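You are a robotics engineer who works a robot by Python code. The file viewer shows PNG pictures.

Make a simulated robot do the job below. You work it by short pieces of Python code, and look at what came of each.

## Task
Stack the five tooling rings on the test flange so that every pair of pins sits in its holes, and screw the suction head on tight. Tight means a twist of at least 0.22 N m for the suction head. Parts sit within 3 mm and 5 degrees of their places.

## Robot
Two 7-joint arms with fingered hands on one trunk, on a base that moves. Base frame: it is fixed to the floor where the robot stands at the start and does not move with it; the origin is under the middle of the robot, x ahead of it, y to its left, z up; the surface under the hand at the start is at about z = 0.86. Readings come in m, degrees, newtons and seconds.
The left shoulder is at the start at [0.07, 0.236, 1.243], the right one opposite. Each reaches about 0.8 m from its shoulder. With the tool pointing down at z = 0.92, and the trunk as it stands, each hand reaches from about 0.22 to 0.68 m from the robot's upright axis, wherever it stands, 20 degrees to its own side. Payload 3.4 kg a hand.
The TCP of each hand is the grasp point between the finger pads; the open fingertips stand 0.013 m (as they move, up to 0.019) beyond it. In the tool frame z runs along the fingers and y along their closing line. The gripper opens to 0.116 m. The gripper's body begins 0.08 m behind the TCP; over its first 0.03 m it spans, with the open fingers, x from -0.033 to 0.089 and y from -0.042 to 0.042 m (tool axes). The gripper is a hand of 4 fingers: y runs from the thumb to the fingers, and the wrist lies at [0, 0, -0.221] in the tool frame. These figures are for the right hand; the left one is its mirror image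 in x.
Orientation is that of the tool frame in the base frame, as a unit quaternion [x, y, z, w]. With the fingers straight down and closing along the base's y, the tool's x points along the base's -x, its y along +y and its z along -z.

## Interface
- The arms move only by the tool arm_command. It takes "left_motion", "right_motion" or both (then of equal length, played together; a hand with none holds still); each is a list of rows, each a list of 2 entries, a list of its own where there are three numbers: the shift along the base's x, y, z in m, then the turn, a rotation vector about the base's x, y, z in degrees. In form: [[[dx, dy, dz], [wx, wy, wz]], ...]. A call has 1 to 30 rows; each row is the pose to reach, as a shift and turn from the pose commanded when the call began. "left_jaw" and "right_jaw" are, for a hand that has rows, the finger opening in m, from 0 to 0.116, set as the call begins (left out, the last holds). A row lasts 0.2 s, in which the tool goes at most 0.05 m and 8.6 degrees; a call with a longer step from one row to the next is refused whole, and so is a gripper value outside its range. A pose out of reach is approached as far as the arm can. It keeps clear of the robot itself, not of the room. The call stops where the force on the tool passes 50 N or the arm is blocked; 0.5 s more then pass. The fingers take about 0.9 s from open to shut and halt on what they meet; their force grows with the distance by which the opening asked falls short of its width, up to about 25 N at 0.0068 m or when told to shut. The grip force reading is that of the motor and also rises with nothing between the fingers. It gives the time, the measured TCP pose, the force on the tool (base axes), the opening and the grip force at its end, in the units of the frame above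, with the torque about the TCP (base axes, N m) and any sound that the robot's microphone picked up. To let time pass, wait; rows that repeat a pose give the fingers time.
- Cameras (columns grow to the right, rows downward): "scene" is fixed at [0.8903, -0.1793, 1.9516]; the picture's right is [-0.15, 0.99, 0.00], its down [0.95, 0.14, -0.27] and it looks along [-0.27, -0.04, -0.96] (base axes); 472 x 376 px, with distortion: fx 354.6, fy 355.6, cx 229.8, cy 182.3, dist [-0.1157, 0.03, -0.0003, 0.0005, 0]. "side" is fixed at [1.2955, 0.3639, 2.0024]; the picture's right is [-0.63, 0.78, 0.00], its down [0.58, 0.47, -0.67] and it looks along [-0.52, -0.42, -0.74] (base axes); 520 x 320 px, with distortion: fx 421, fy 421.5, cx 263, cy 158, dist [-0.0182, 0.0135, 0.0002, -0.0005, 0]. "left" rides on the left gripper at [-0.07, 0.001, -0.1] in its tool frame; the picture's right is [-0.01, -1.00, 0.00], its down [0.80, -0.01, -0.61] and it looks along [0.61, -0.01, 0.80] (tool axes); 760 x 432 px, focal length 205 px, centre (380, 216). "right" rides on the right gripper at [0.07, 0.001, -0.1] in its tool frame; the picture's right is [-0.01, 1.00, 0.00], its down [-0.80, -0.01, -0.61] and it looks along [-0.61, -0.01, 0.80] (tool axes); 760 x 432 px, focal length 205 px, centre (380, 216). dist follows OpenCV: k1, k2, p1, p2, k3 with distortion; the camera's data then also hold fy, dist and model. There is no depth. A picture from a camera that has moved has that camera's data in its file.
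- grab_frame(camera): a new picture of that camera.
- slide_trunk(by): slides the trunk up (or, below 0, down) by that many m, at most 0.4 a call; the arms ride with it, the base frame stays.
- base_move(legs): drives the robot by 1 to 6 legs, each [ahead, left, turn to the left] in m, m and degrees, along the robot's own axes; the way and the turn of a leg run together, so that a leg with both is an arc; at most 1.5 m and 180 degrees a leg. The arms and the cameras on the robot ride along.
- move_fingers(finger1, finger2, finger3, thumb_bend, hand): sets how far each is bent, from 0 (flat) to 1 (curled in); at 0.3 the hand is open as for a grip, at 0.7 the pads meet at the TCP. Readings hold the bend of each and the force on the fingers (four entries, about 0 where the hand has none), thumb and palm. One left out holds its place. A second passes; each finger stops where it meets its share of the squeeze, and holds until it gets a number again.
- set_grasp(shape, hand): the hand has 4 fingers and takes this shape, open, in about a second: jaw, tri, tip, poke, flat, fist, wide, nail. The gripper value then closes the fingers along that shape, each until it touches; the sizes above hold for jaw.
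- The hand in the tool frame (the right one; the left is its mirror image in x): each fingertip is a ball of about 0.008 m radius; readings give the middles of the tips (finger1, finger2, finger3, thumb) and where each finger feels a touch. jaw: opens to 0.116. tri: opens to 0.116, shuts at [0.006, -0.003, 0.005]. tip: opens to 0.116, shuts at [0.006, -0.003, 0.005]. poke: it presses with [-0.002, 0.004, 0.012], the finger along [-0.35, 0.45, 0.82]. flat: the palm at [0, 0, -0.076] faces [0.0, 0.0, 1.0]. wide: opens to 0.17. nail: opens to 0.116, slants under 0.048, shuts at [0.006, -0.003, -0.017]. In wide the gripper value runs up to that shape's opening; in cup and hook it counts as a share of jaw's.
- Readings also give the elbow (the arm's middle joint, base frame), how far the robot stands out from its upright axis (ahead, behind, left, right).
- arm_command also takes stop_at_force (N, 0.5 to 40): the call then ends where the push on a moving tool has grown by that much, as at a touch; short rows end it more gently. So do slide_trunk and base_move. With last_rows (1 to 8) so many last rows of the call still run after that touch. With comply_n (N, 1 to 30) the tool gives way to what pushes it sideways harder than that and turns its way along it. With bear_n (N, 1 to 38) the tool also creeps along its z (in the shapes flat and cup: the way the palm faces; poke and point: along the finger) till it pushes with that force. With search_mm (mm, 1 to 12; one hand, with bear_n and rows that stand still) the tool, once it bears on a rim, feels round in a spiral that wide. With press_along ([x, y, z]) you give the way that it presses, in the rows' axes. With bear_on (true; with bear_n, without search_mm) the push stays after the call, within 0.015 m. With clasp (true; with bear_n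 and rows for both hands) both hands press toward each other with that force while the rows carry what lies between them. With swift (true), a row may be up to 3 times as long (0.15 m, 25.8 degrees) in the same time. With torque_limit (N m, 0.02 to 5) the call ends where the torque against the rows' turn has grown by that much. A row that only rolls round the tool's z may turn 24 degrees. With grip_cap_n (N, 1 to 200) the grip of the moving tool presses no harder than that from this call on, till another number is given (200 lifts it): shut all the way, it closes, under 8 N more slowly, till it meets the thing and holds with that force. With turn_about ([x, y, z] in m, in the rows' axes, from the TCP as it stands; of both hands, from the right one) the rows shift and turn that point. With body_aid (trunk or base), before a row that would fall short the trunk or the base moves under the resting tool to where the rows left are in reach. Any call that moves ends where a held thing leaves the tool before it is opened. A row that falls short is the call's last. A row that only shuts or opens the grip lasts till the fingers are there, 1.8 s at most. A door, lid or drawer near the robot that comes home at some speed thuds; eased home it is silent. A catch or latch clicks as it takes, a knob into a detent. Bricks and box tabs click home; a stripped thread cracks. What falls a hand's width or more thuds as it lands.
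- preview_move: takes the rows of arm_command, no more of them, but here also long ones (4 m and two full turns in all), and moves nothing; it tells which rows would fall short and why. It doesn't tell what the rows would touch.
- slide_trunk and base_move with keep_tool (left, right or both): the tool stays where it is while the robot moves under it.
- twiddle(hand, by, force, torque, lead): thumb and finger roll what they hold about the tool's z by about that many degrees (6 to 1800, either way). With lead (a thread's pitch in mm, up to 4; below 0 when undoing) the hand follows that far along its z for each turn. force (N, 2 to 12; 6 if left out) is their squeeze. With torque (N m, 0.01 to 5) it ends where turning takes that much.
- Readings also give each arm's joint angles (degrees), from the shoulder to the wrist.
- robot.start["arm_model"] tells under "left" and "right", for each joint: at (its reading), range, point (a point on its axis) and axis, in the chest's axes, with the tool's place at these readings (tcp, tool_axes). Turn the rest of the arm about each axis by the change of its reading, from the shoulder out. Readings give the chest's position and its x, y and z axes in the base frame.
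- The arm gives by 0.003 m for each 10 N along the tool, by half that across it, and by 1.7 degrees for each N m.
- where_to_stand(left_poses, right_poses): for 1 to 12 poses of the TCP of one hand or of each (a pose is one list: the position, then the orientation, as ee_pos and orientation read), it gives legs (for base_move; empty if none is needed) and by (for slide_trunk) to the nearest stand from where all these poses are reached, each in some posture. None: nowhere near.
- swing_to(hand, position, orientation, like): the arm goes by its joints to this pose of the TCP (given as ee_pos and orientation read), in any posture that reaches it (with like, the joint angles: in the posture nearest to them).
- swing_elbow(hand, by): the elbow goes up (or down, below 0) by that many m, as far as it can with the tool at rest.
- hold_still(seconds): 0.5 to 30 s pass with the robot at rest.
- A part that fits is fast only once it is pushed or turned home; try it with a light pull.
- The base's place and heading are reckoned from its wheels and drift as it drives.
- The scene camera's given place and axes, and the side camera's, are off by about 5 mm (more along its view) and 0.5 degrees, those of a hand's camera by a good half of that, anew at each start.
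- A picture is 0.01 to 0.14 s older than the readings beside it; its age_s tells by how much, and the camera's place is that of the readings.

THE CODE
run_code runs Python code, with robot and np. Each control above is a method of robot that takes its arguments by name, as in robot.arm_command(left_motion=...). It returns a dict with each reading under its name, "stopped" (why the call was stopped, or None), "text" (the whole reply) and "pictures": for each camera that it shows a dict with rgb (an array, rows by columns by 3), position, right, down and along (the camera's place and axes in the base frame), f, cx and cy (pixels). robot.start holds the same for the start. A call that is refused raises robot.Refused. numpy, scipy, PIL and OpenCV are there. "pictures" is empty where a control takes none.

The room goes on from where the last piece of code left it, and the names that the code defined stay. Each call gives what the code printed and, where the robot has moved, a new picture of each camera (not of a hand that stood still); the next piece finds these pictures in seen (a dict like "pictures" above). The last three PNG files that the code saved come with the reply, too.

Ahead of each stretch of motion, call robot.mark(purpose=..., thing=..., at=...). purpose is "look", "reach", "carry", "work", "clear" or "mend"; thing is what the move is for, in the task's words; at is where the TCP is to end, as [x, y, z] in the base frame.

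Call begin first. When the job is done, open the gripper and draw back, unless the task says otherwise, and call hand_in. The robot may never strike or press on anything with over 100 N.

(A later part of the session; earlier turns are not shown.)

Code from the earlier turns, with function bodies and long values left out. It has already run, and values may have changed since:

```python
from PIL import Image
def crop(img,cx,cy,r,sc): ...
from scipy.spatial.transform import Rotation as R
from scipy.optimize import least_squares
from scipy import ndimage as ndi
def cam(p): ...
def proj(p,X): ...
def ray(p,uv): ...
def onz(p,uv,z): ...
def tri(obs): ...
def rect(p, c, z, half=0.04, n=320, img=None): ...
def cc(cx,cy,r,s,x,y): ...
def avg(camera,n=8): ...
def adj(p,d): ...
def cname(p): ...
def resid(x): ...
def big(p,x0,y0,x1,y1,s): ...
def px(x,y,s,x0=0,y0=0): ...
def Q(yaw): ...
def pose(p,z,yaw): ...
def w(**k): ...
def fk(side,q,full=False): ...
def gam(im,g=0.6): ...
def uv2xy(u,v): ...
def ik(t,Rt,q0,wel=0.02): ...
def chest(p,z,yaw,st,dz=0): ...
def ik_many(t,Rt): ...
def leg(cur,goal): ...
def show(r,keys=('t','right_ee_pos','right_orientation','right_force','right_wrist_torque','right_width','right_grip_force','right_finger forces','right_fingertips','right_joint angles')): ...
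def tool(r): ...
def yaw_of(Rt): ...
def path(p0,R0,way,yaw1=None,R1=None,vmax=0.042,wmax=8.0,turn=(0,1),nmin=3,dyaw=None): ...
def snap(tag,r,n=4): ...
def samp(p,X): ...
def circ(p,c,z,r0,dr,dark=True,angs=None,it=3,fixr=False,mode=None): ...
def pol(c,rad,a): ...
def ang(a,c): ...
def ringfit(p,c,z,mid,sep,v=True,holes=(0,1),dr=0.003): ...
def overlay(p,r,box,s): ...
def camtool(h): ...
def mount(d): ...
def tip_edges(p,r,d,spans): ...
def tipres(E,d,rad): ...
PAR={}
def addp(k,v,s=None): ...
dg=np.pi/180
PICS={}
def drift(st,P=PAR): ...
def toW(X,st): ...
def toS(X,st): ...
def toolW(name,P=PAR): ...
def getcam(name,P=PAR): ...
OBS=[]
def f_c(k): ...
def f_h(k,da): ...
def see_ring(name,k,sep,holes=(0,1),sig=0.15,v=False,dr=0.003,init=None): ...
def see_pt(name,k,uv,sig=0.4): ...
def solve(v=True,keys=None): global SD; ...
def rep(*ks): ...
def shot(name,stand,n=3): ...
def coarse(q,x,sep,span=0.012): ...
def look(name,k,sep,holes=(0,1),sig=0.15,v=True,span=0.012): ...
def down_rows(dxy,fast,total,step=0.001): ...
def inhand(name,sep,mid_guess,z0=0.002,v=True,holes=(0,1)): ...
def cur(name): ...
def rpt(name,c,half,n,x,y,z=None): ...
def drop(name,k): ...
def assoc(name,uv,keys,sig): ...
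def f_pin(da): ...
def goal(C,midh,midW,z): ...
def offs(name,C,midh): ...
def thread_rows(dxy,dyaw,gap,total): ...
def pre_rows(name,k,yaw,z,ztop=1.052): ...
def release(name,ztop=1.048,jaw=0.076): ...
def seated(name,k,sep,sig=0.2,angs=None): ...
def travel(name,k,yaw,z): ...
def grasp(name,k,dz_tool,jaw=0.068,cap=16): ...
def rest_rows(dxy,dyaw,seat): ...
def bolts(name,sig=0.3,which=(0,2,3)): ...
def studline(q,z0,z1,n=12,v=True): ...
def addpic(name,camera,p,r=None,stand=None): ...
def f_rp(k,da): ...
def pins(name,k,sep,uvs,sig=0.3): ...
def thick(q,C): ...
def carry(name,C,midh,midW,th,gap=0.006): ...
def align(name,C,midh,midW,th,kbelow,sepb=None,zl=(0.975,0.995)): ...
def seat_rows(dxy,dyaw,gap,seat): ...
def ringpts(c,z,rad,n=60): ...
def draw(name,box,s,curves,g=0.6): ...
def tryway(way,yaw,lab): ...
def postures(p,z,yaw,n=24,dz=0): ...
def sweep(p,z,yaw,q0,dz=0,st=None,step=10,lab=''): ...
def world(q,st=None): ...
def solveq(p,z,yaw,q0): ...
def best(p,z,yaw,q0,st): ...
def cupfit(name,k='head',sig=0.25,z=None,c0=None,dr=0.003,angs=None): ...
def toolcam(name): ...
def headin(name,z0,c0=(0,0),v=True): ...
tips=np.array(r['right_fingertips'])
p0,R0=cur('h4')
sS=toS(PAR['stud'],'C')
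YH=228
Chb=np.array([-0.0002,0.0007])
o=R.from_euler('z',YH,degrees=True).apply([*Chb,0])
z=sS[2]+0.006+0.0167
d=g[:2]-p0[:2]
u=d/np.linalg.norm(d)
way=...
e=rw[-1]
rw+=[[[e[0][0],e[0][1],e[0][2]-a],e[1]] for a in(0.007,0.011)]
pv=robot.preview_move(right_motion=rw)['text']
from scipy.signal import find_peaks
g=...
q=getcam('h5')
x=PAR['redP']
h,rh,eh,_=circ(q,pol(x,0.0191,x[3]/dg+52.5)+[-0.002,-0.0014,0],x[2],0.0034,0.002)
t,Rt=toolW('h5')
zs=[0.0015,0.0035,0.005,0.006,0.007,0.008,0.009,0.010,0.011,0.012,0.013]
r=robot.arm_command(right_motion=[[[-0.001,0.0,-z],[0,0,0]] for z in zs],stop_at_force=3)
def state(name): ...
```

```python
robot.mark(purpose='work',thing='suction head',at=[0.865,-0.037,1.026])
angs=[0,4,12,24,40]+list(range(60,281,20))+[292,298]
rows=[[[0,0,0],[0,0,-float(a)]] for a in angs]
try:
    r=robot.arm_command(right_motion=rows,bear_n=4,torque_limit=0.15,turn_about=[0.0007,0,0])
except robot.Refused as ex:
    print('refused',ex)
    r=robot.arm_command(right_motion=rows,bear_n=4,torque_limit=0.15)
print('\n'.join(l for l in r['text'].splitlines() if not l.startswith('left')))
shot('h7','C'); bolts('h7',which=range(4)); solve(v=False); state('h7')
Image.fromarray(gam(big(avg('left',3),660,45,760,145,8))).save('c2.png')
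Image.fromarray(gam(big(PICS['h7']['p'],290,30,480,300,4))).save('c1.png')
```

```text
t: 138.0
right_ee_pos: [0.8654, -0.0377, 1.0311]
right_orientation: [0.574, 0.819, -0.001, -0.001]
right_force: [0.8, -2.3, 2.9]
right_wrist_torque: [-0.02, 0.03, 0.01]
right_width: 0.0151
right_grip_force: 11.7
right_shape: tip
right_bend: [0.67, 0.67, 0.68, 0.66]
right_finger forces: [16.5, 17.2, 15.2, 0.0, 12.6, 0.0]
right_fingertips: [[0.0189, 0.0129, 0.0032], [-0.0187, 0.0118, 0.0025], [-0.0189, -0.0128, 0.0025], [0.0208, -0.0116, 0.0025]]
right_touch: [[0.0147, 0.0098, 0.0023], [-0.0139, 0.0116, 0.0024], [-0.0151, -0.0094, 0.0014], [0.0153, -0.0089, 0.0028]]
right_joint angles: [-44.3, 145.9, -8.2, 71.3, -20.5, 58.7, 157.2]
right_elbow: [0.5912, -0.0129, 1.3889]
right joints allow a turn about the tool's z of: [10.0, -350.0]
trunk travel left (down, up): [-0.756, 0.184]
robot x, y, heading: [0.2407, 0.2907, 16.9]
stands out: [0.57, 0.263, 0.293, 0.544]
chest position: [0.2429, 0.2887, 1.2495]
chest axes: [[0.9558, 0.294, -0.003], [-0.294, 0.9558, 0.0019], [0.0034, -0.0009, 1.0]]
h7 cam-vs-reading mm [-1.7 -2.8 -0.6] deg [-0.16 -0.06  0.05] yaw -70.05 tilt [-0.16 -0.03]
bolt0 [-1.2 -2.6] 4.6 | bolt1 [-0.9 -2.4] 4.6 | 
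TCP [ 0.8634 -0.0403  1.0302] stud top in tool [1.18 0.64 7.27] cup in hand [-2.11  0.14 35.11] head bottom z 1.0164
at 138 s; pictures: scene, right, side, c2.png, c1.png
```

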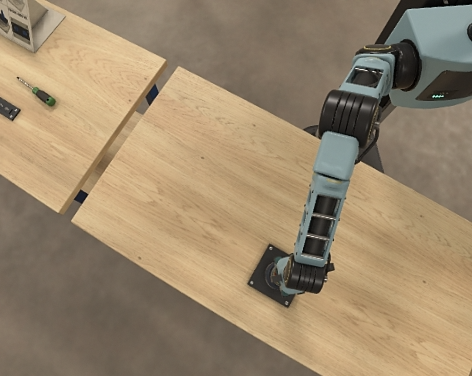

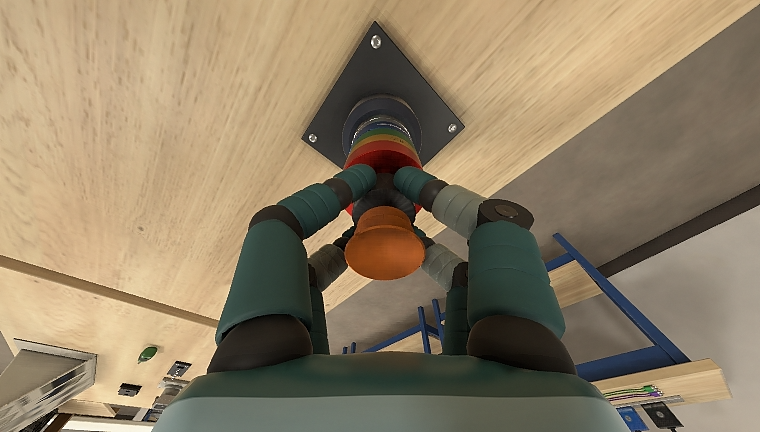

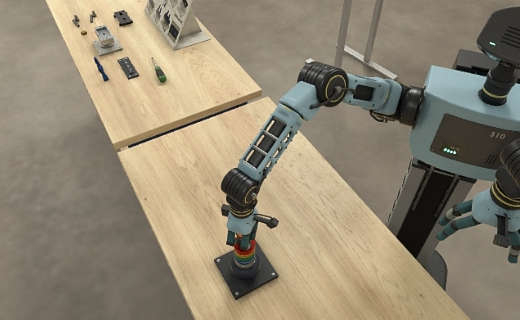

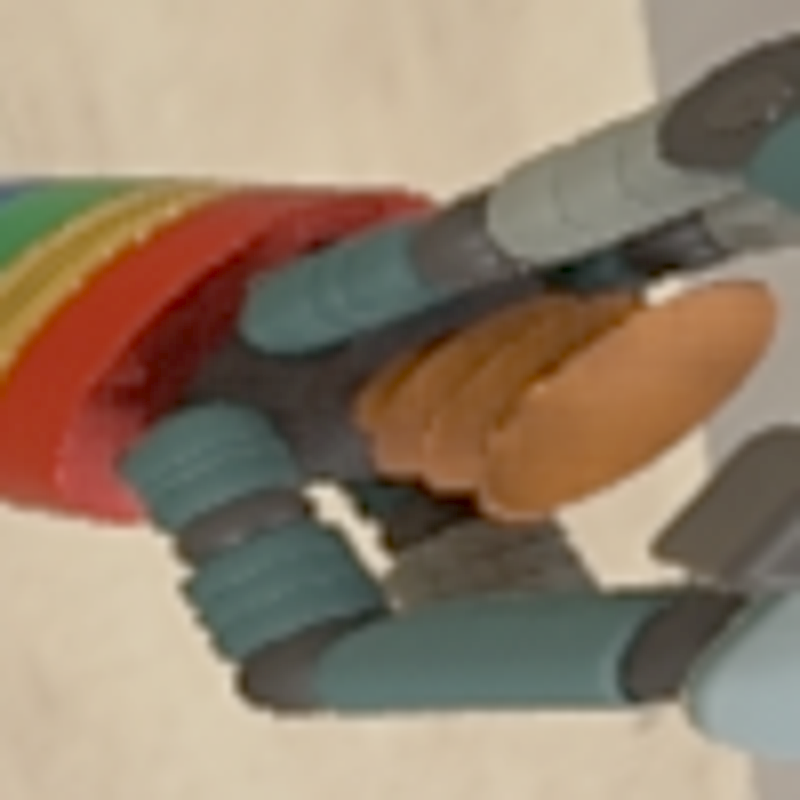

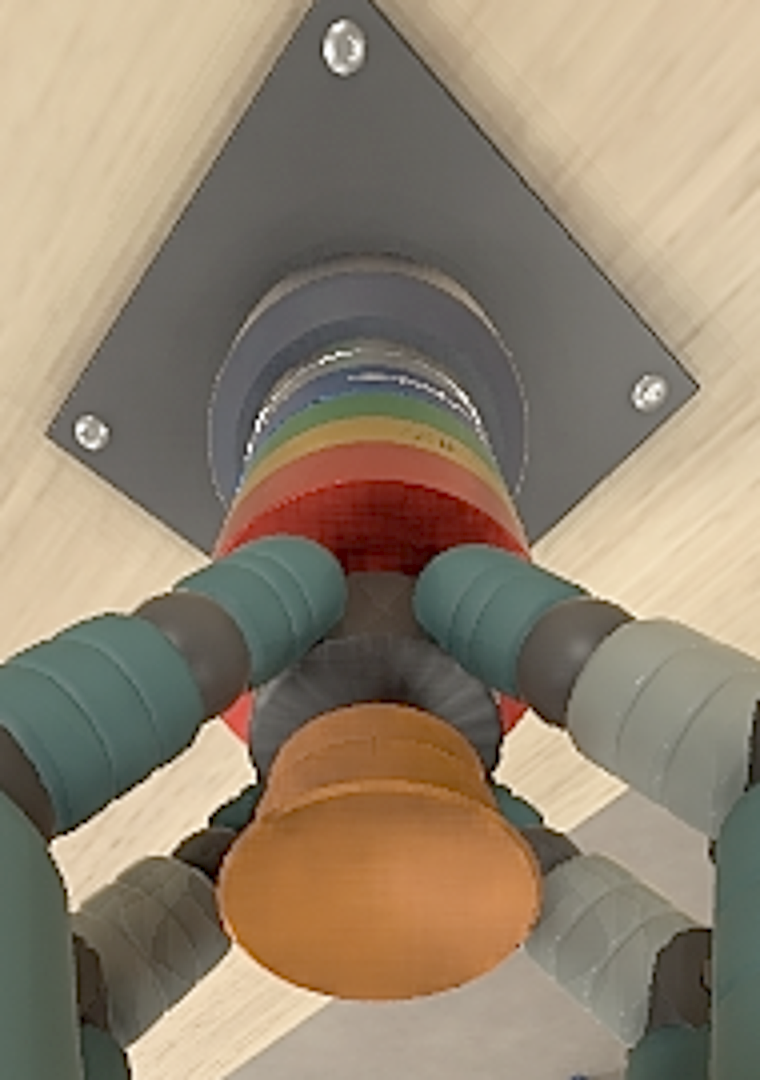

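```python
def spin(total,step=22):
    n=int(np.ceil(abs(total)/step))+2; w=np.ones(n); w[0]=0.4; w[-1]=0.3; w[-2]=0.7
    return list(np.cumsum(w)/w.sum()*total)
def unwind(total,shift,jaw=0.036):
    a=spin(total); rows=[[[0,0,0],[0,0,0]]]+[[[float(s*min(1,(i+1)/6)) for s in shift],[0,0,float(x)]] for i,x in enumerate(a)]
    return robot.arm_command(right_motion=rows,right_jaw=jaw)
robot.mark(purpose='work',thing='suction head',at=[0.865,-0.037,1.032])
try:
    r=unwind(300,[0,0.0005,0.002])
except robot.Refused as ex:
    print('refused',ex)
show(r)
def check(name):
    shot(name,'C'); bolts(name,which=range(4)); solve(v=False)
    t,Rt=toolW(name); q=getcam(name); c0=np.r_[PAR['stud'][:2],HT[0]]
    a0=yaw_of(R.from_matrix(Rt))
    c,rr,e,_=circ(q,c0,c0[2],0.0177,0.005,dark=False,angs=a0+np.arange(-120,121,5),it=4)
    o=q['position']; v=c-o; k=(PAR['stud'][:2]-o[:2])@v[:2]/(v[:2]@v[:2]); X=o+k*v
    HT[0]=X[2]; print('head top by axis %.4f, by size %.4f'%(X[2],(o+v*0.01765/rr)[2]),'side off mm',((X-PAR['stud'])[:2]*1000).round(1),'gap to ring mm %.1f'%((X[2]-0.0486-PAR['redP'][2])*1000))
    d=(PAR['stud']-t)@drift('C')[0]; print('TCP',t.round(4),'to axis mm',(d[:2]*1000).round(2),'TCP over head foot mm %.1f'%((t[2]-X[2]+0.0486)*1000))
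    return d[:2],t[2],X[2]-0.0486
HT=[1.065]
dxy,zt,zf=check('h8')
Image.fromarray(gam(big(avg('left',3),660,45,760,145,8))).save('c2.png')
```

```text
stopped: None
  t 143.4
  right_ee_pos [0.8656, -0.0382, 1.0306]
  right_orientation [0.906, 0.424, -0.001, -0.001]
  right_force [0.3, 0.0, 0.4]
  right_wrist_torque [0.0, -0.01, 0.0]
  right_width 0.037
  right_grip_force 0.1
  right_finger forces [0.0, 0.0, 0.0, 0.0, 0.0, 0.0]
  right_fingertips [[0.0191, 0.0257, 0.0037], [-0.0197, 0.0253, 0.004], [-0.019, -0.0253, 0.0046], [0.0176, -0.026, 0.0049]]
  right_joint angles [-53.3, 119.6, 34.7, 71.4, -66.0, 75.6, -123.7]
h8 cam-vs-reading mm [-2.7  0.4 -0.4] deg [-0.11  0.03  0.19] yaw -129.84 tilt [-0.15  0.06]
bolt1 [-0.6 -0. ] 4.7 | bolt2 [-0.7 -0.4] 4.1 | bolt3 [-0.6 -0.1] 4.5 | 
head top by axis 1.0645, by size 1.0651 side off mm [-0.  0.] gap to ring mm 4.9
TCP [ 0.8625 -0.039   1.0303] to axis mm [1.08 0.02] TCP over head foot mm 14.3
at 143 s; pictures: scene, right, side, c2.png
```

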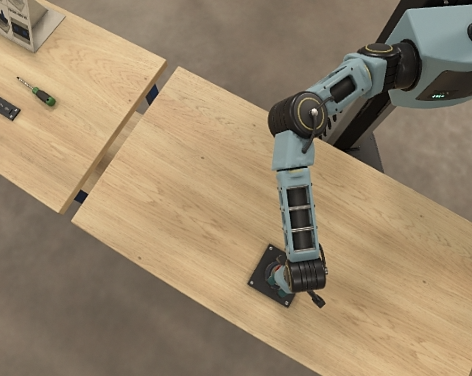

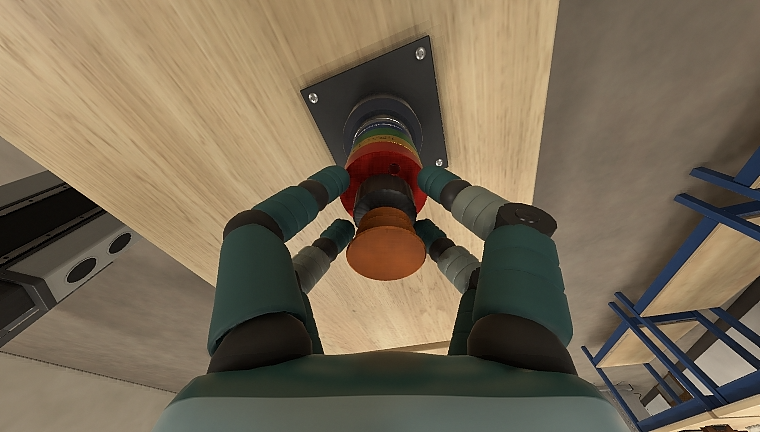

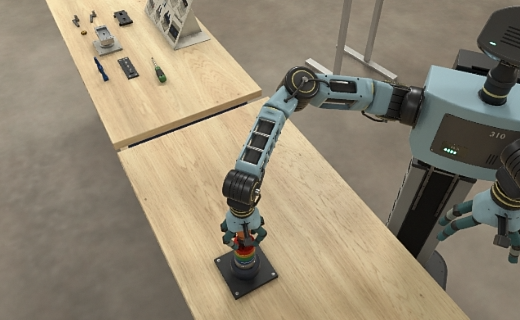

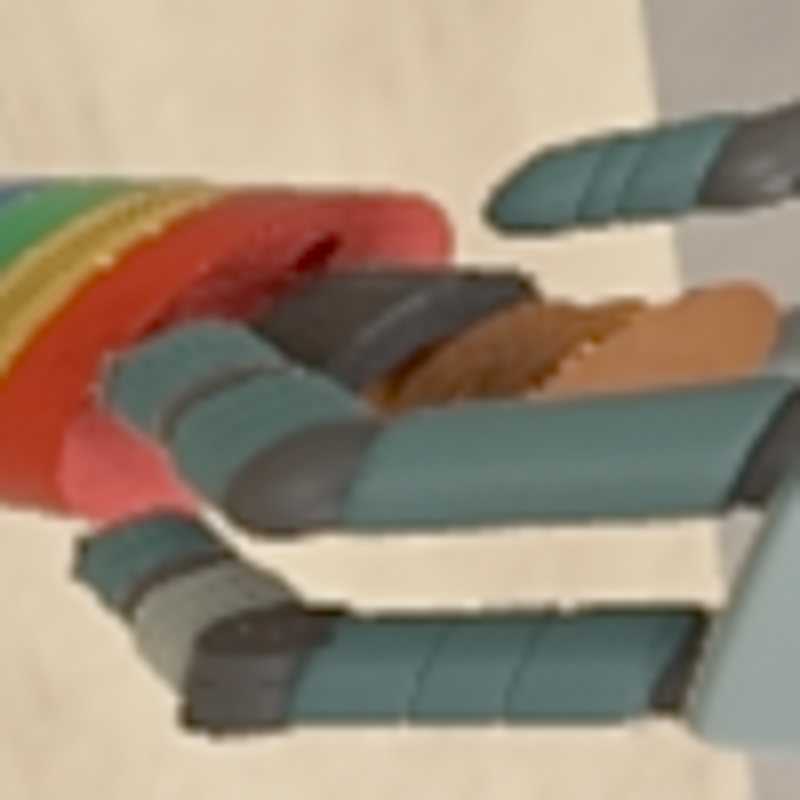

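```python
def stroke(total,dxy,cap=8,lim=0.15,bear=2,step=22):
    r1=robot.arm_command(right_motion=[[[float(dxy[0]),float(dxy[1]),0],[0,0,0]]]*2,right_jaw=0.0,grip_cap_n=cap)
    print(' grip',r1['right_finger forces'],r1['right_force'],r1['right_ee_pos'])
    r2=robot.arm_command(right_motion=[[[0,0,0],[0,0,-float(a)]] for a in spin(total,step)],bear_n=bear,torque_limit=lim)
    print(' turn',r2['stopped'],r2['right_ee_pos'],'yaw %.1f'%yaw_of(tool(r2)[1]),r2['right_force'],r2['right_wrist_torque'],r2['right_finger forces'],r2['right_joint angles'],[l for l in r2['text'].splitlines() if 'sound' in l or 'hear' in l])
    return r2
robot.mark(purpose='work',thing='suction head',at=[0.865,-0.037,1.026])
r=stroke(280,dxy*0.9)
dxy,zt,zf=check('h9')
```

```text
grip [3.7, 4.1, 4.5, 0.1, 4.8, 0.1] [-2.1, 1.9, 0.3] [0.8658, -0.0377, 1.0302]
 turn None [0.8654, -0.038, 1.0294] yaw -49.8 [-2.4, -0.4, 0.9] [-0.03, -0.02, 0.04] [7.4, 6.3, 9.2, 0.0, 6.8, 0.1] [-44.6, 145.0, -7.1, 71.3, -22.1, 58.7, 137.8] []
h9 cam-vs-reading mm [-1.5 -1.2 -2.2] deg [0.2  0.02 0.14] yaw -49.8 tilt [-0.25 -0.26]
bolt0 [ 0.1 -0.5] 4.6 | bolt1 [-0.6 -1.2] 4.2 | 
head top by axis 1.0633, by size 1.0638 side off mm [-0.1 -0.1] gap to ring mm 3.7
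TCP [ 0.8632 -0.0398  1.0279] to axis mm [0.31 0.76] TCP over head foot mm 13.2
at 149 s; pictures: scene, right, side
```

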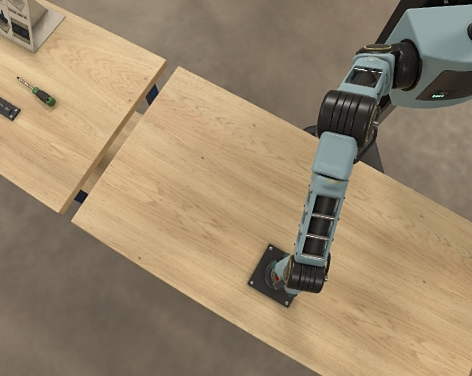

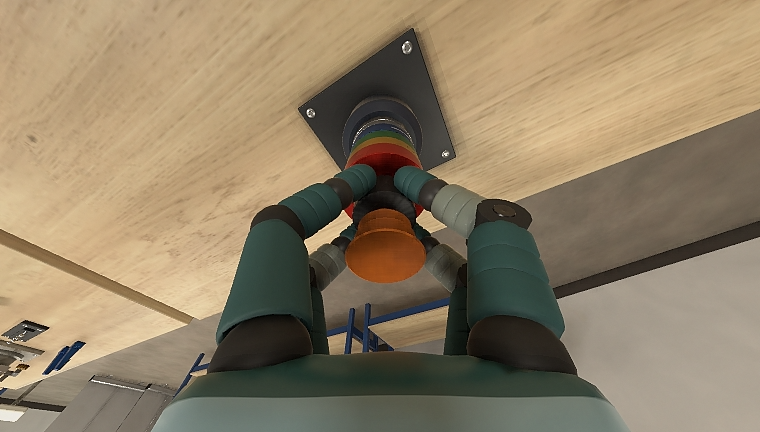

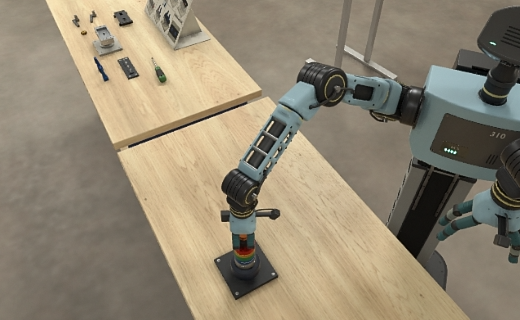

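```python
robot.mark(purpose='work',thing='suction head',at=[0.865,-0.037,1.026])
r=unwind(285,[0,0,0.0022],jaw=0.034); print(r['stopped'],r['right_force'])
dxy,zt,zf=check('h10')
assert r['stopped'] is None and np.linalg.norm(dxy)<0.003
r=stroke(285,dxy*0.8)
dxy,zt,zf=check('h11')
```

```text
None [0.4, 0.3, -0.4]
h10 cam-vs-reading mm [-2.3 -0.7 -1. ] deg [-0.09  0.16 -0.01] yaw -124.72 tilt [-0.15  0.05]
bolt1 [ 0.  -0.4] 4.6 | bolt2 [ 0.4 -0.3] 4.7 | 
head top by axis 1.0631, by size 1.0639 side off mm [-0.1  0.1] gap to ring mm 3.5
TCP [ 0.863  -0.0384  1.0291] to axis mm [ 0.6  -0.68] TCP over head foot mm 14.6
 grip [3.0, 3.2, 4.5, 0.0, 3.0, 0.0] [0.2, 0.2, 0.6] [0.867, -0.0373, 1.0288]
 turn None [0.8651, -0.0375, 1.0284] yaw -49.7 [-1.6, -0.6, 2.1] [-0.03, 0.02, -0.01] [8.4, 7.2, 9.7, 0.0, 7.2, 0.0] [-45.0, 145.5, -7.7, 71.0, -20.9, 58.4, 137.1] []
h11 cam-vs-reading mm [-0.8 -1.6 -1.3] deg [ 0.06 -0.12  0.05] yaw -49.69 tilt [-0.15 -0.06]
bolt0 [ 0.5 -1. ] 4.7 | bolt1 [ 0.2 -0.9] 4.6 | bolt2 [ 0.  -0.9] 4.2 | 
head top by axis 1.0622, by size 1.0628 side off mm [-0.6 -0.5] gap to ring mm 2.6
TCP [ 0.8632 -0.0395  1.0272] to axis mm [0.38 0.43] TCP over head foot mm 13.6
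at 158 s; pictures: scene, side
```

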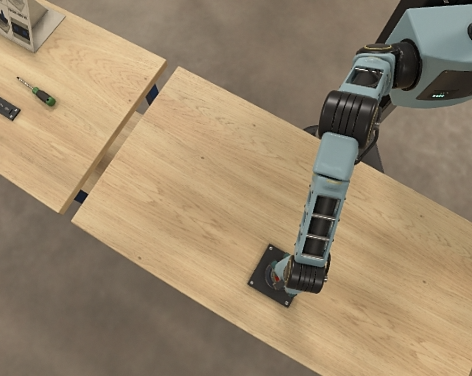

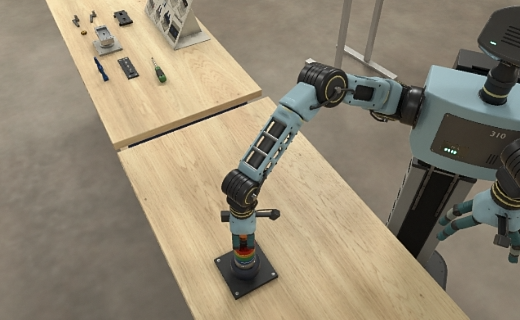

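```python
r=unwind(285,[0,0,0.0022],jaw=0.034); print(r['stopped'],r['right_force'])
dxy,zt,zf=check('h12')
def footz(name):
    q=getcam(name); t,Rt=toolW(name); a0=yaw_of(R.from_matrix(Rt))+180; out=[]
    zz=np.linspace(1.004,1.026,221)
    for a in np.radians(a0+np.arange(-25,26,5)):
        X=np.c_[np.full(221,PAR['stud'][0]+0.0177*np.cos(a)),np.full(221,PAR['stud'][1]+0.0177*np.sin(a)),zz]
        v,_=samp(q,X); red=v[:,0]-0.5*(v[:,1]+v[:,2]); g=ndi.gaussian_filter1d(np.gradient(red),6); out.append(zz[g.argmin()])
    return np.median(out)
for n in ['h8','h10','h12']: print(n,'foot edge over ring mm',round((footz(n)-PAR['redP'][2])*1000,2))
Image.fromarray(gam(big(avg('left',4),660,55,740,125,11),0.5)).save('c2.png')
Image.fromarray(gam(big(PICS['h12']['p'],330,140,440,290,6),0.5)).save('c1.png')
```

```text
None [-0.1, -0.1, -0.4]
h12 cam-vs-reading mm [-3.  -0.9 -0.5] deg [0.02 0.05 0.02] yaw -124.97 tilt [-0.2  -0.11]
bolt1 [-0.8 -0.4] 4.6 | bolt2 [-0.9 -0.7] 4.1 | 
head top by axis 1.0630, by size 1.0636 side off mm [ 0.1 -0.1] gap to ring mm 3.3
TCP [ 0.8637 -0.0397  1.0282] to axis mm [-0.2   0.61] TCP over head foot mm 13.8
h8 foot edge over ring mm 6.73
h10 foot edge over ring mm 5.13
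h12 foot edge over ring mm 5.43
at 163 s; pictures: scene, right, side, c2.png, c1.png
```

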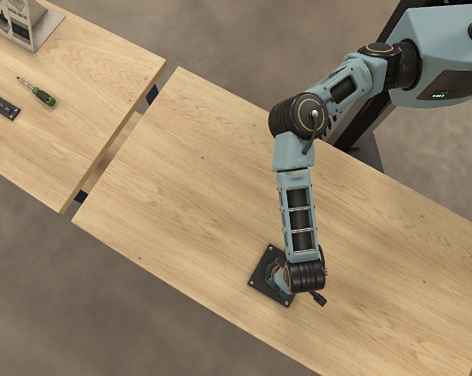

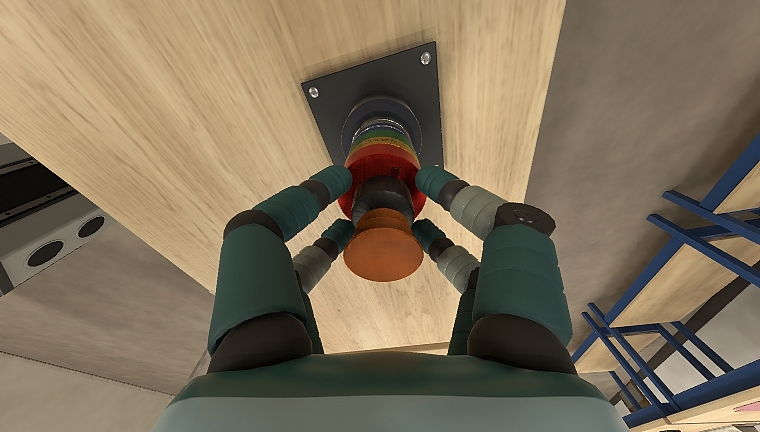

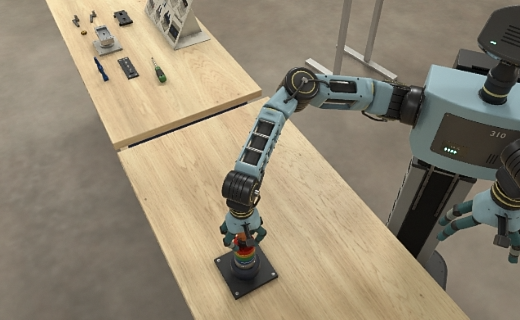

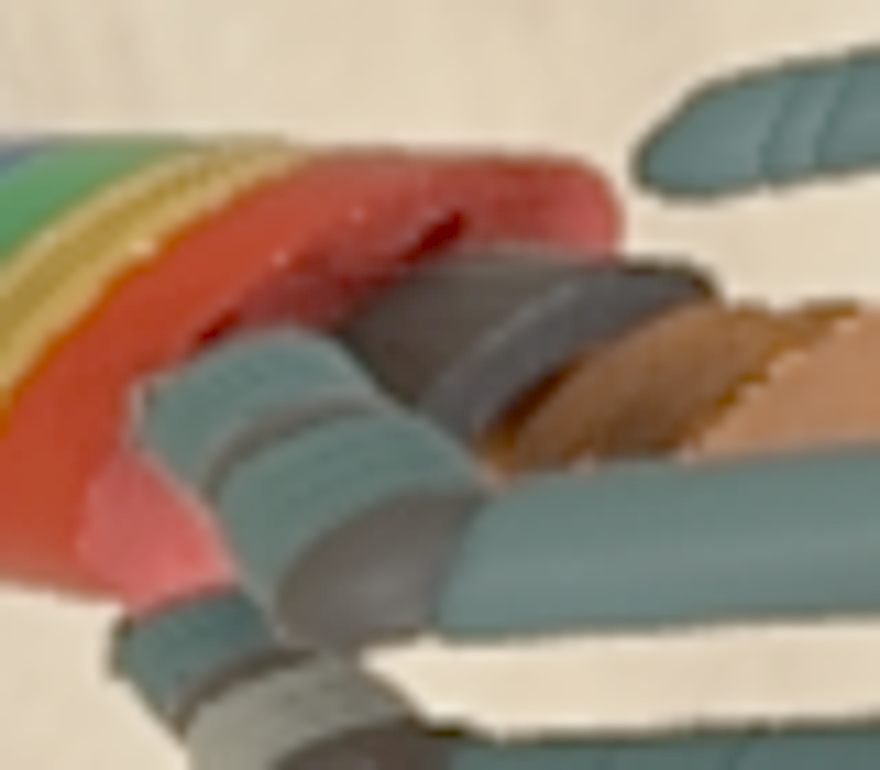

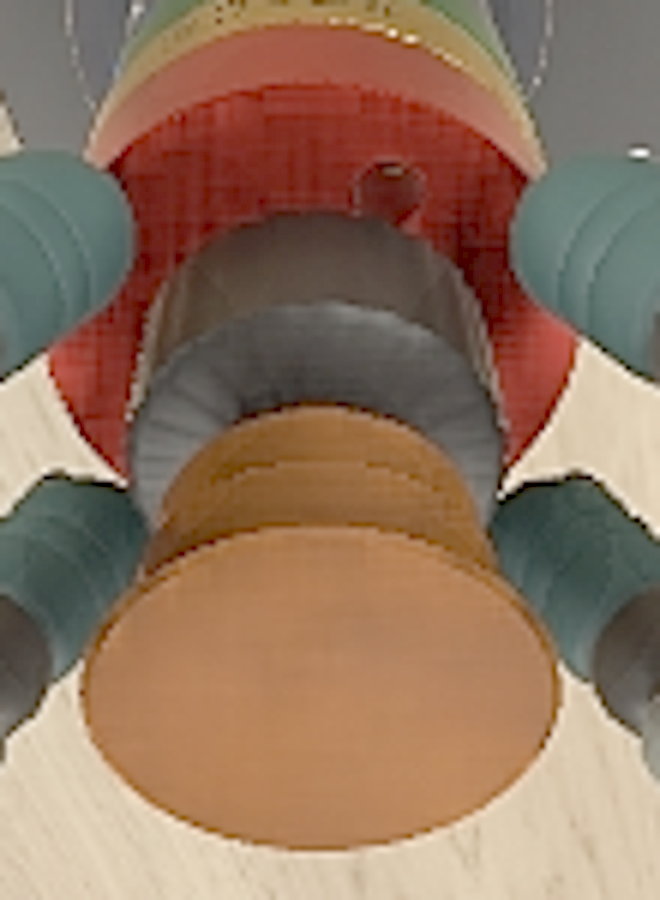

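```python
def backproj(q,uv,z):
    Rm,c=cam(q); v=np.c_[(uv[:,0]-q['cx'])/q['f'],(uv[:,1]-q['cy'])/q['f'],np.ones(len(uv))]@Rm
    return c+v*((z-c[2])/v[:,2])[:,None]
def refine(name):
    q=getcam(name); t,Rt=toolW(name); a0=yaw_of(R.from_matrix(Rt))+180; x=PAR['redP']
    c,rr,e,E_=circ(q,x,x[2],0.0289,0.0012,dark=False,angs=a0+np.arange(-45,46,3),fixr=True)
    ql=getcam(name); uvr=proj(q,np.c_[E_,np.full(len(E_),x[2])])
    bs=[]
    for j in range(4):
        k='bolt%d'%j; cb,rb,eb,_=circ(q,PAR[k],PAR[k][2],0.0047,0.002,mode='bright',it=3)
        if eb<0.45 and 0.0038<rb<0.0055 and np.linalg.norm(cb-PAR[k])<0.002: bs.append((PAR[k],proj(q,cb)))
    def f(d):
        q2=adj(q,d); P=backproj(q2,uvr,x[2])
        return np.r_[(np.linalg.norm(P[:,:2]-x[:2],axis=1)-0.0289)/0.0003,np.concatenate([(proj(q2,X)-u)/0.2 for X,u in bs]),d[:3]/0.002,d[3:]/(0.08*dg)]
    s=least_squares(f,np.zeros(6),x_scale=0.001,loss='soft_l1'); q2=adj(q,s.x)
    c0=np.r_[PAR['stud'][:2],1.063]
    c,rr,e,_=circ(q2,c0,c0[2],0.0177,0.005,dark=False,angs=a0-180+np.arange(-120,121,5),it=4)
    o=q2['position']; v=c-o; k=(PAR['stud'][:2]-o[:2])@v[:2]/(v[:2]@v[:2]); X=o+k*v; Y=o+v*0.01765/rr
    out=[];zz=np.linspace(1.004,1.026,221)
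    for a in np.radians(a0+np.arange(-14,15,4)):
        vv,_=samp(q2,np.c_[np.full(221,PAR['stud'][0]+0.0177*np.cos(a)),np.full(221,PAR['stud'][1]+0.0177*np.sin(a)),zz]); red=vv[:,0]-0.5*(vv[:,1]+vv[:,2]); out.append(zz[ndi.gaussian_filter1d(np.gradient(red),6).argmin()])
    print(name,'nb',len(bs),'cam shift',(s.x[:3]*1000).round(1),'top by axis %.4f size %.4f'%(X[2],Y[2]),'top xy by size',((Y-PAR['stud'])[:2]*1000).round(1),'foot %.1f'%((np.median(out)-x[2])*1000),'TCP z %.4f'%(t[2]+s.x[2]))
    return X[2],Y[2]
for n in ['h6','h7','h8','h9','h10','h11','h12']: refine(n)
Image.fromarray(gam(np.hstack([big(PICS[n]['p'],335,135,435,290,5) for n in ['h8','h10','h12']]),0.5)).save('c1.png')
```

```text
h6 nb 4 cam shift [-0.1 -0.3 -0.4] top by axis 1.0631 size 1.0715 top xy by size [4.8 6.7] foot 12.3 TCP z 1.0372
h7 nb 2 cam shift [-0.4 -0.  -1. ] top by axis 1.0635 size 1.0645 top xy by size [-1.1  0.8] foot 5.1 TCP z 1.0292
h8 nb 4 cam shift [0.1 0.2 0.1] top by axis 1.0646 size 1.0654 top xy by size [0.5 0.6] foot 6.5 TCP z 1.0303
h9 nb 3 cam shift [-1.5  0.3 -0.1] top by axis 1.0629 size 1.0643 top xy by size [-1.7  0.6] foot 4.3 TCP z 1.0279
h10 nb 3 cam shift [ 0.3 -0.  -0.3] top by axis 1.0629 size 1.0637 top xy by size [0.4 0.8] foot 4.8 TCP z 1.0289
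h11 nb 3 cam shift [-0.5  0.4 -0.3] top by axis 1.0618 size 1.0628 top xy by size [-1.4  0.3] foot 2.9 TCP z 1.0269
h12 nb 3 cam shift [ 0.1  0.6 -1.1] top by axis 1.0619 size 1.0627 top xy by size [0.5 0.8] foot 3.9 TCP z 1.0271
at 163 s; pictures: c1.png
```

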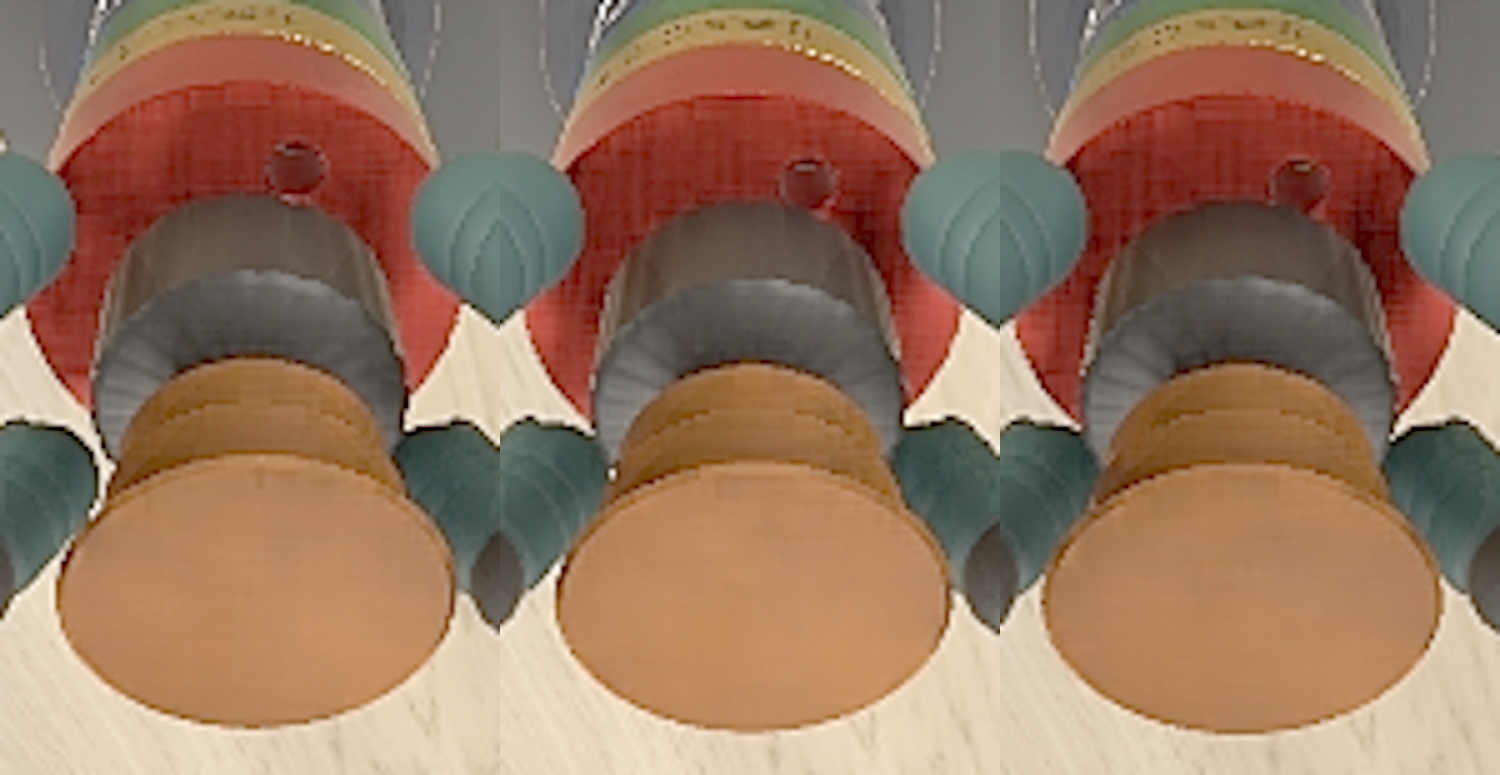

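```python
def stroke(total,d,cap=8,lim=0.15,bear=2,step=22):
    r1=robot.arm_command(right_motion=[[[float(a) for a in d],[0,0,0]]]*2,right_jaw=0.0,grip_cap_n=cap)
    print(' grip',r1['right_finger forces'],r1['right_force'],r1['right_ee_pos'],r1['right_wrist_torque'],'yaw %.1f'%yaw_of(tool(r1)[1]))
    r2=robot.arm_command(right_motion=[[[0,0,0],[0,0,-float(a)]] for a in spin(total,step)],bear_n=bear,torque_limit=lim)
    print(' turn',r2['stopped'],r2['right_ee_pos'],'yaw %.1f'%yaw_of(tool(r2)[1]),r2['right_force'],r2['right_wrist_torque'],r2['right_finger forces'],r2['right_joint angles'],[l for l in r2['text'].splitlines() if 'sound' in l or 'hear' in l])
    return r2
robot.mark(purpose='work',thing='suction head',at=[0.865,-0.037,1.027])
r=stroke(285,[0,0.0003,0.0015])
shot('h13','C'); refine('h13')
if r['stopped'] is None:
    r=unwind(285,[0,0,0.003],jaw=0.034); print(r['stopped'],r['right_force'])
    dxy,zt,zf=check('h14'); refine('h14')
```

```text
grip [0.4, 0.7, 0.8, 0.0, 0.6, 0.0] [-0.1, 0.2, 1.1] [0.8661, -0.0371, 1.0303] [-0.01, 0.0, -0.02] yaw -125.1
 turn None [0.8654, -0.0369, 1.0283] yaw -49.9 [-1.2, -0.6, 2.7] [-0.03, 0.02, 0.06] [8.6, 6.4, 8.4, 0.0, 5.5, 0.1] [-45.1, 145.0, -7.1, 71.1, -21.7, 58.1, 137.7] []
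h13 cam-vs-reading mm [-0.9 -2.6 -0.5] deg [-0.08  0.08  0.18] yaw -49.9 tilt [0. 0.]
h13 nb 3 cam shift [-1.1  1.  -1.7] top by axis 1.0604 size 1.0617 top xy by size [-1.6  0.6] foot -2.8 TCP z 1.0261
None [0.0, 0.0, 0.2]
h14 cam-vs-reading mm [-2.3 -1.6  0.5] deg [-0.08 -0.11  0.21] yaw -124.97 tilt [-0.2  -0.11]
bolt1 [ 0.5 -0.3] 4.6 | bolt2 [ 0.8 -0.8] 4.2 | 
head top by axis 1.0615, by size 1.0623 side off mm [-0.  0.] gap to ring mm 1.9
TCP [ 0.8639 -0.0388  1.0292] to axis mm [-0.35 -0.33] TCP over head foot mm 16.3
h14 nb 3 cam shift [0.3 0.2 0.1] top by axis 1.0615 size 1.0624 top xy by size [0.6 0.9] foot 3.0 TCP z 1.0293
at 172 s; pictures: scene, side
```

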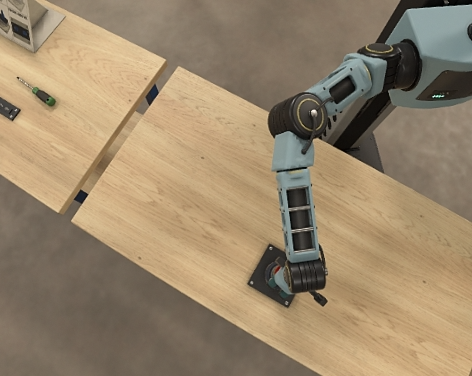

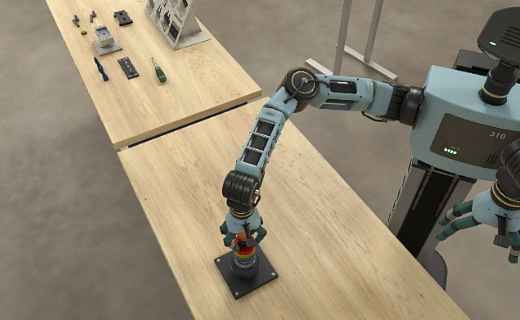

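```python
robot.mark(purpose='work',thing='suction head',at=[0.865,-0.037,1.027])
def stroke(total,cap=8,lim=0.15,bear=2,step=22):
    r1=robot.arm_command(right_motion=[[[0,0,0],[0,0,0]]],right_jaw=0.0,grip_cap_n=cap)
    print(' grip',r1['right_finger forces'],r1['right_force'],r1['right_ee_pos'],r1['right_wrist_torque'],'yaw %.1f'%yaw_of(tool(r1)[1]))
    r2=robot.arm_command(right_motion=[[[0,0,0],[0,0,-float(a)]] for a in spin(total,step)],bear_n=bear,torque_limit=lim)
    print(' turn',r2['stopped'],r2['right_ee_pos'],'yaw %.1f'%yaw_of(tool(r2)[1]),r2['right_force'],r2['right_wrist_torque'],r2['right_finger forces'],r2['right_joint angles'],[l for l in r2['text'].splitlines() if 'sound' in l or 'hear' in l])
    return r2
r=stroke(285,step=16)
shot('h15','C'); refine('h15')
if r['stopped'] is None:
    r=unwind(285,[0,0,0.0015],jaw=0.034); print(r['stopped'],r['right_force'])
    dxy,zt,zf=check('h16'); refine('h16')
    Image.fromarray(gam(big(avg('left',4),660,55,740,125,11),0.5)).save('c2.png')
```

```text
grip [4.2, 3.8, 5.2, 0.0, 3.6, 0.1] [-0.1, 0.1, -0.5] [0.8646, -0.037, 1.0282] [0.0, 0.0, -0.03] yaw -125.1
 turn None [0.8655, -0.0371, 1.0264] yaw -50.0 [-1.9, -0.3, 2.8] [0.0, 0.0, 0.04] [8.1, 6.6, 9.1, 0.0, 6.2, 0.1] [-45.0, 144.5, -6.4, 71.0, -22.8, 58.7, 138.4] []
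h15 cam-vs-reading mm [-2.2 -1.1 -0.1] deg [0.09 0.06 0.04] yaw -49.95 tilt [-0.2  -0.16]
h15 nb 3 cam shift [ 0.3  0.1 -0.6] top by axis 1.0591 size 1.0604 top xy by size [-1.5  0.7] foot -0.2 TCP z 1.0257
None [0.8, 0.6, 0.2]
h16 cam-vs-reading mm [-1.8 -1.8 -0.1] deg [-0.04 -0.01  0.26] yaw -124.97 tilt [-0.36 -0.06]
bolt0 [-0.8  0.6] 5.2 | bolt1 [-0.4 -0.2] 4.5 | bolt2 [-0.2 -0. ] 4.6 | 
head top by axis 1.0599, by size 1.0599 side off mm [ 0.2 -0.1] gap to ring mm 0.2
TCP [ 0.8642 -0.039   1.0263] to axis mm [-0.66 -0.09] TCP over head foot mm 15.0
h16 nb 4 cam shift [-0.   0.3 -0.4] top by axis 1.0593 size 1.0595 top xy by size [0.2 0.1] foot 1.2 TCP z 1.0259
at 183 s; pictures: scene, side, c2.png
```

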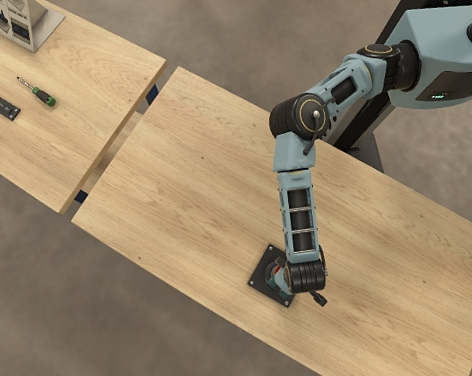

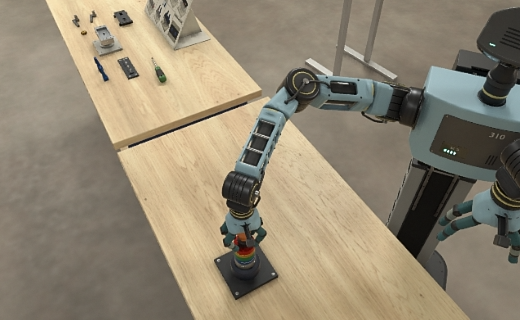

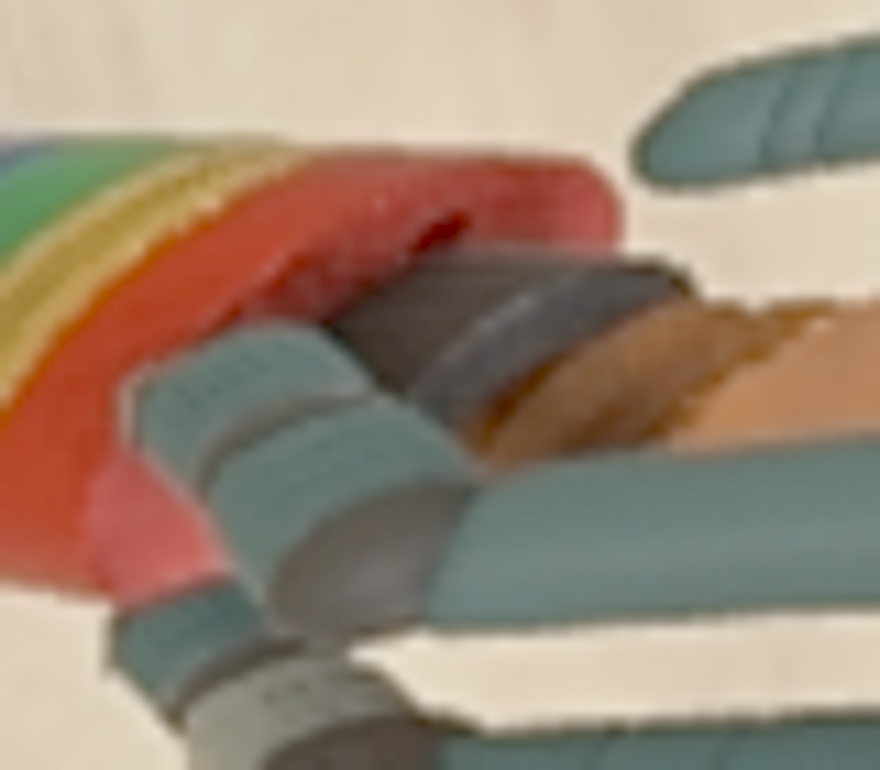

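```python
robot.mark(purpose='work',thing='suction head',at=[0.865,-0.037,1.026])
r=stroke(265,cap=9,lim=0.14,bear=1.5,step=9.5)
print('\n'.join(l for l in r['text'].splitlines() if not l.startswith('left')))
shot('h17','C'); refine('h17')
```

```text
grip [2.5, 0.5, 0.6, 0.0, 0.2, 0.1] [1.0, -1.0, 1.5] [0.8673, -0.0363, 1.0279] [0.02, 0.0, -0.03] yaw -125.0
 turn stopped in row 8 (right hand): the torque grew by the amount asked; the commanded pose is now the measured one [0.8668, -0.0387, 1.0249] yaw 176.1 [2.7, -2.5, 0.6] [-0.03, -0.02, -0.03] [15.1, 8.3, 11.3, 0.0, 6.1, 0.0] [-49.9, 123.3, 26.0, 70.7, -59.3, 71.8, -71.9] []
t: 186.7
right_ee_pos: [0.8668, -0.0387, 1.0249]
right_orientation: [0.999, -0.034, -0.001, -0.002]
right_force: [2.7, -2.5, 0.6]
right_wrist_torque: [-0.03, -0.02, -0.03]
right_width: 0.0129
right_grip_force: 9.1
right_shape: tip
right_bend: [0.69, 0.65, 0.65, 0.66]
right_finger forces: [15.1, 8.3, 11.3, 0.0, 6.1, 0.0]
right_fingertips: [[0.0185, 0.0089, 0.0049], [-0.0186, 0.0154, 0.0046], [-0.0186, -0.016, 0.0037], [0.0188, -0.0109, 0.0025]]
right_touch: [[0.0141, 0.007, 0.0057], [-0.0139, 0.0123, 0.0036], [-0.0151, -0.012, 0.0039], [0.0151, -0.0084, 0.0031]]
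right_joint angles: [-49.9, 123.3, 26.0, 70.7, -59.3, 71.8, -71.9]
right_elbow: [0.5743, -0.0868, 1.3325]
right joints allow a turn about the tool's z of: [260.0, -100.0]
trunk travel left (down, up): [-0.753, 0.187]
robot x, y, heading: [0.2407, 0.2907, 16.9]
stands out: [0.598, 0.263, 0.292, 0.556]
chest position: [0.243, 0.2881, 1.2457]
chest axes: [[0.9558, 0.294, -0.0031], [-0.294, 0.9558, 0.0023], [0.0037, -0.0013, 1.0]]
stopped in row 8 (right hand): the torque grew by the amount asked; the commanded pose is now the measured one
h17 cam-vs-reading mm [ 0.3 -0.2  0.1] deg [-0.   -0.   -0.03] yaw 176.1 tilt [-0.11  0.23]
h17 nb 4 cam shift [-1.6 -0.1 -0.1] top by axis 1.0592 size 1.0601 top xy by size [ 1.  -0.3] foot -5.3 TCP z 1.0248
at 187 s; pictures: scene, right, side
```

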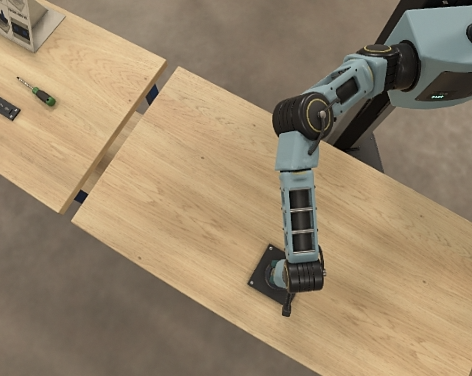

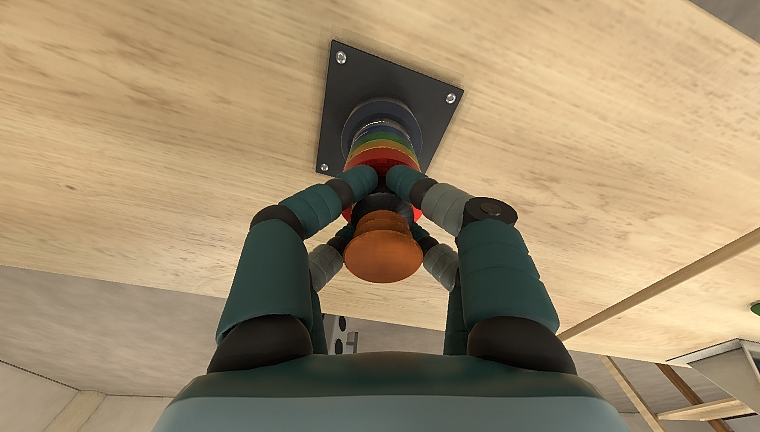

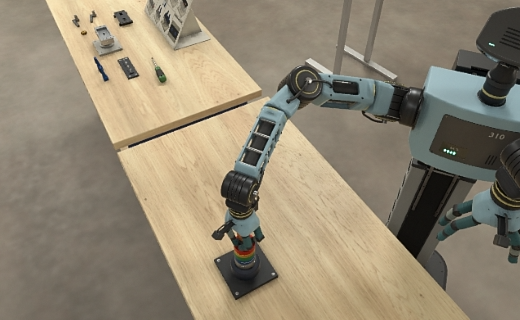

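```python
robot.mark(purpose='work',thing='suction head',at=[0.865,-0.037,1.026])
def tighten(a,lim,cap,step=2.0,about=None):
    n=int(np.ceil(a/step)); A=[a*(i+1)/n for i in range(n)]+[a,a]
    kw={} if about is None else dict(turn_about=about)
    r2=robot.arm_command(right_motion=[[[0,0,0],[0,0,-float(x)]] for x in A],torque_limit=lim,right_jaw=0.0,grip_cap_n=cap,**kw)
    print('\n'.join(l for l in r2['text'].splitlines() if not l.startswith(('left','chest','stands','robot x','trunk','right_elbow','right_shape','right_bend')))); print('yaw',yaw_of(tool(r2)[1]))
    return r2
r=tighten(12,0.34,16,about=[-0.0019,0.0001,0])
shot('h18','C')
Image.fromarray(gam(np.hstack([big(PICS[n]['p'],325,135,445,295,5) for n in ['h17','h18']]),0.5)).save('c1.png')
```

```text
t: 188.8
right_ee_pos: [0.8678, -0.0409, 1.0264]
right_orientation: [0.991, -0.137, 0.0, -0.002]
right_force: [4.8, -4.4, 0.1]
right_mean force: [2.85, -4.59, 0.37]
right_wrist_torque: [-0.09, -0.11, 0.08]
right_width: 0.0095
right_grip_force: 16.3
right_finger forces: [21.3, 12.1, 21.9, 0.1, 9.6, 0.0]
right_fingertips: [[0.0182, 0.004, 0.0029], [-0.0186, 0.0109, 0.0035], [-0.0195, -0.014, 0.0036], [0.0192, -0.0058, 0.0013]]
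right_touch: [[0.0136, 0.0036, 0.012], [-0.0154, 0.01, 0.006], [-0.0167, -0.0126, 0.0055], [0.0147, -0.005, 0.0076]]
right_joint angles: [-49.0, 123.9, 24.2, 71.0, -58.2, 71.0, -60.3]
right joints allow a turn about the tool's z of: [250.0, -110.0]
yaw 164.25822112573178
h18 cam-vs-reading mm [-0.9  1.8 -2.2] deg [ 0.   -0.06 -0.06] yaw 164.26 tilt [0.03 0.23]
at 189 s; pictures: scene, right, side, c1.png
```

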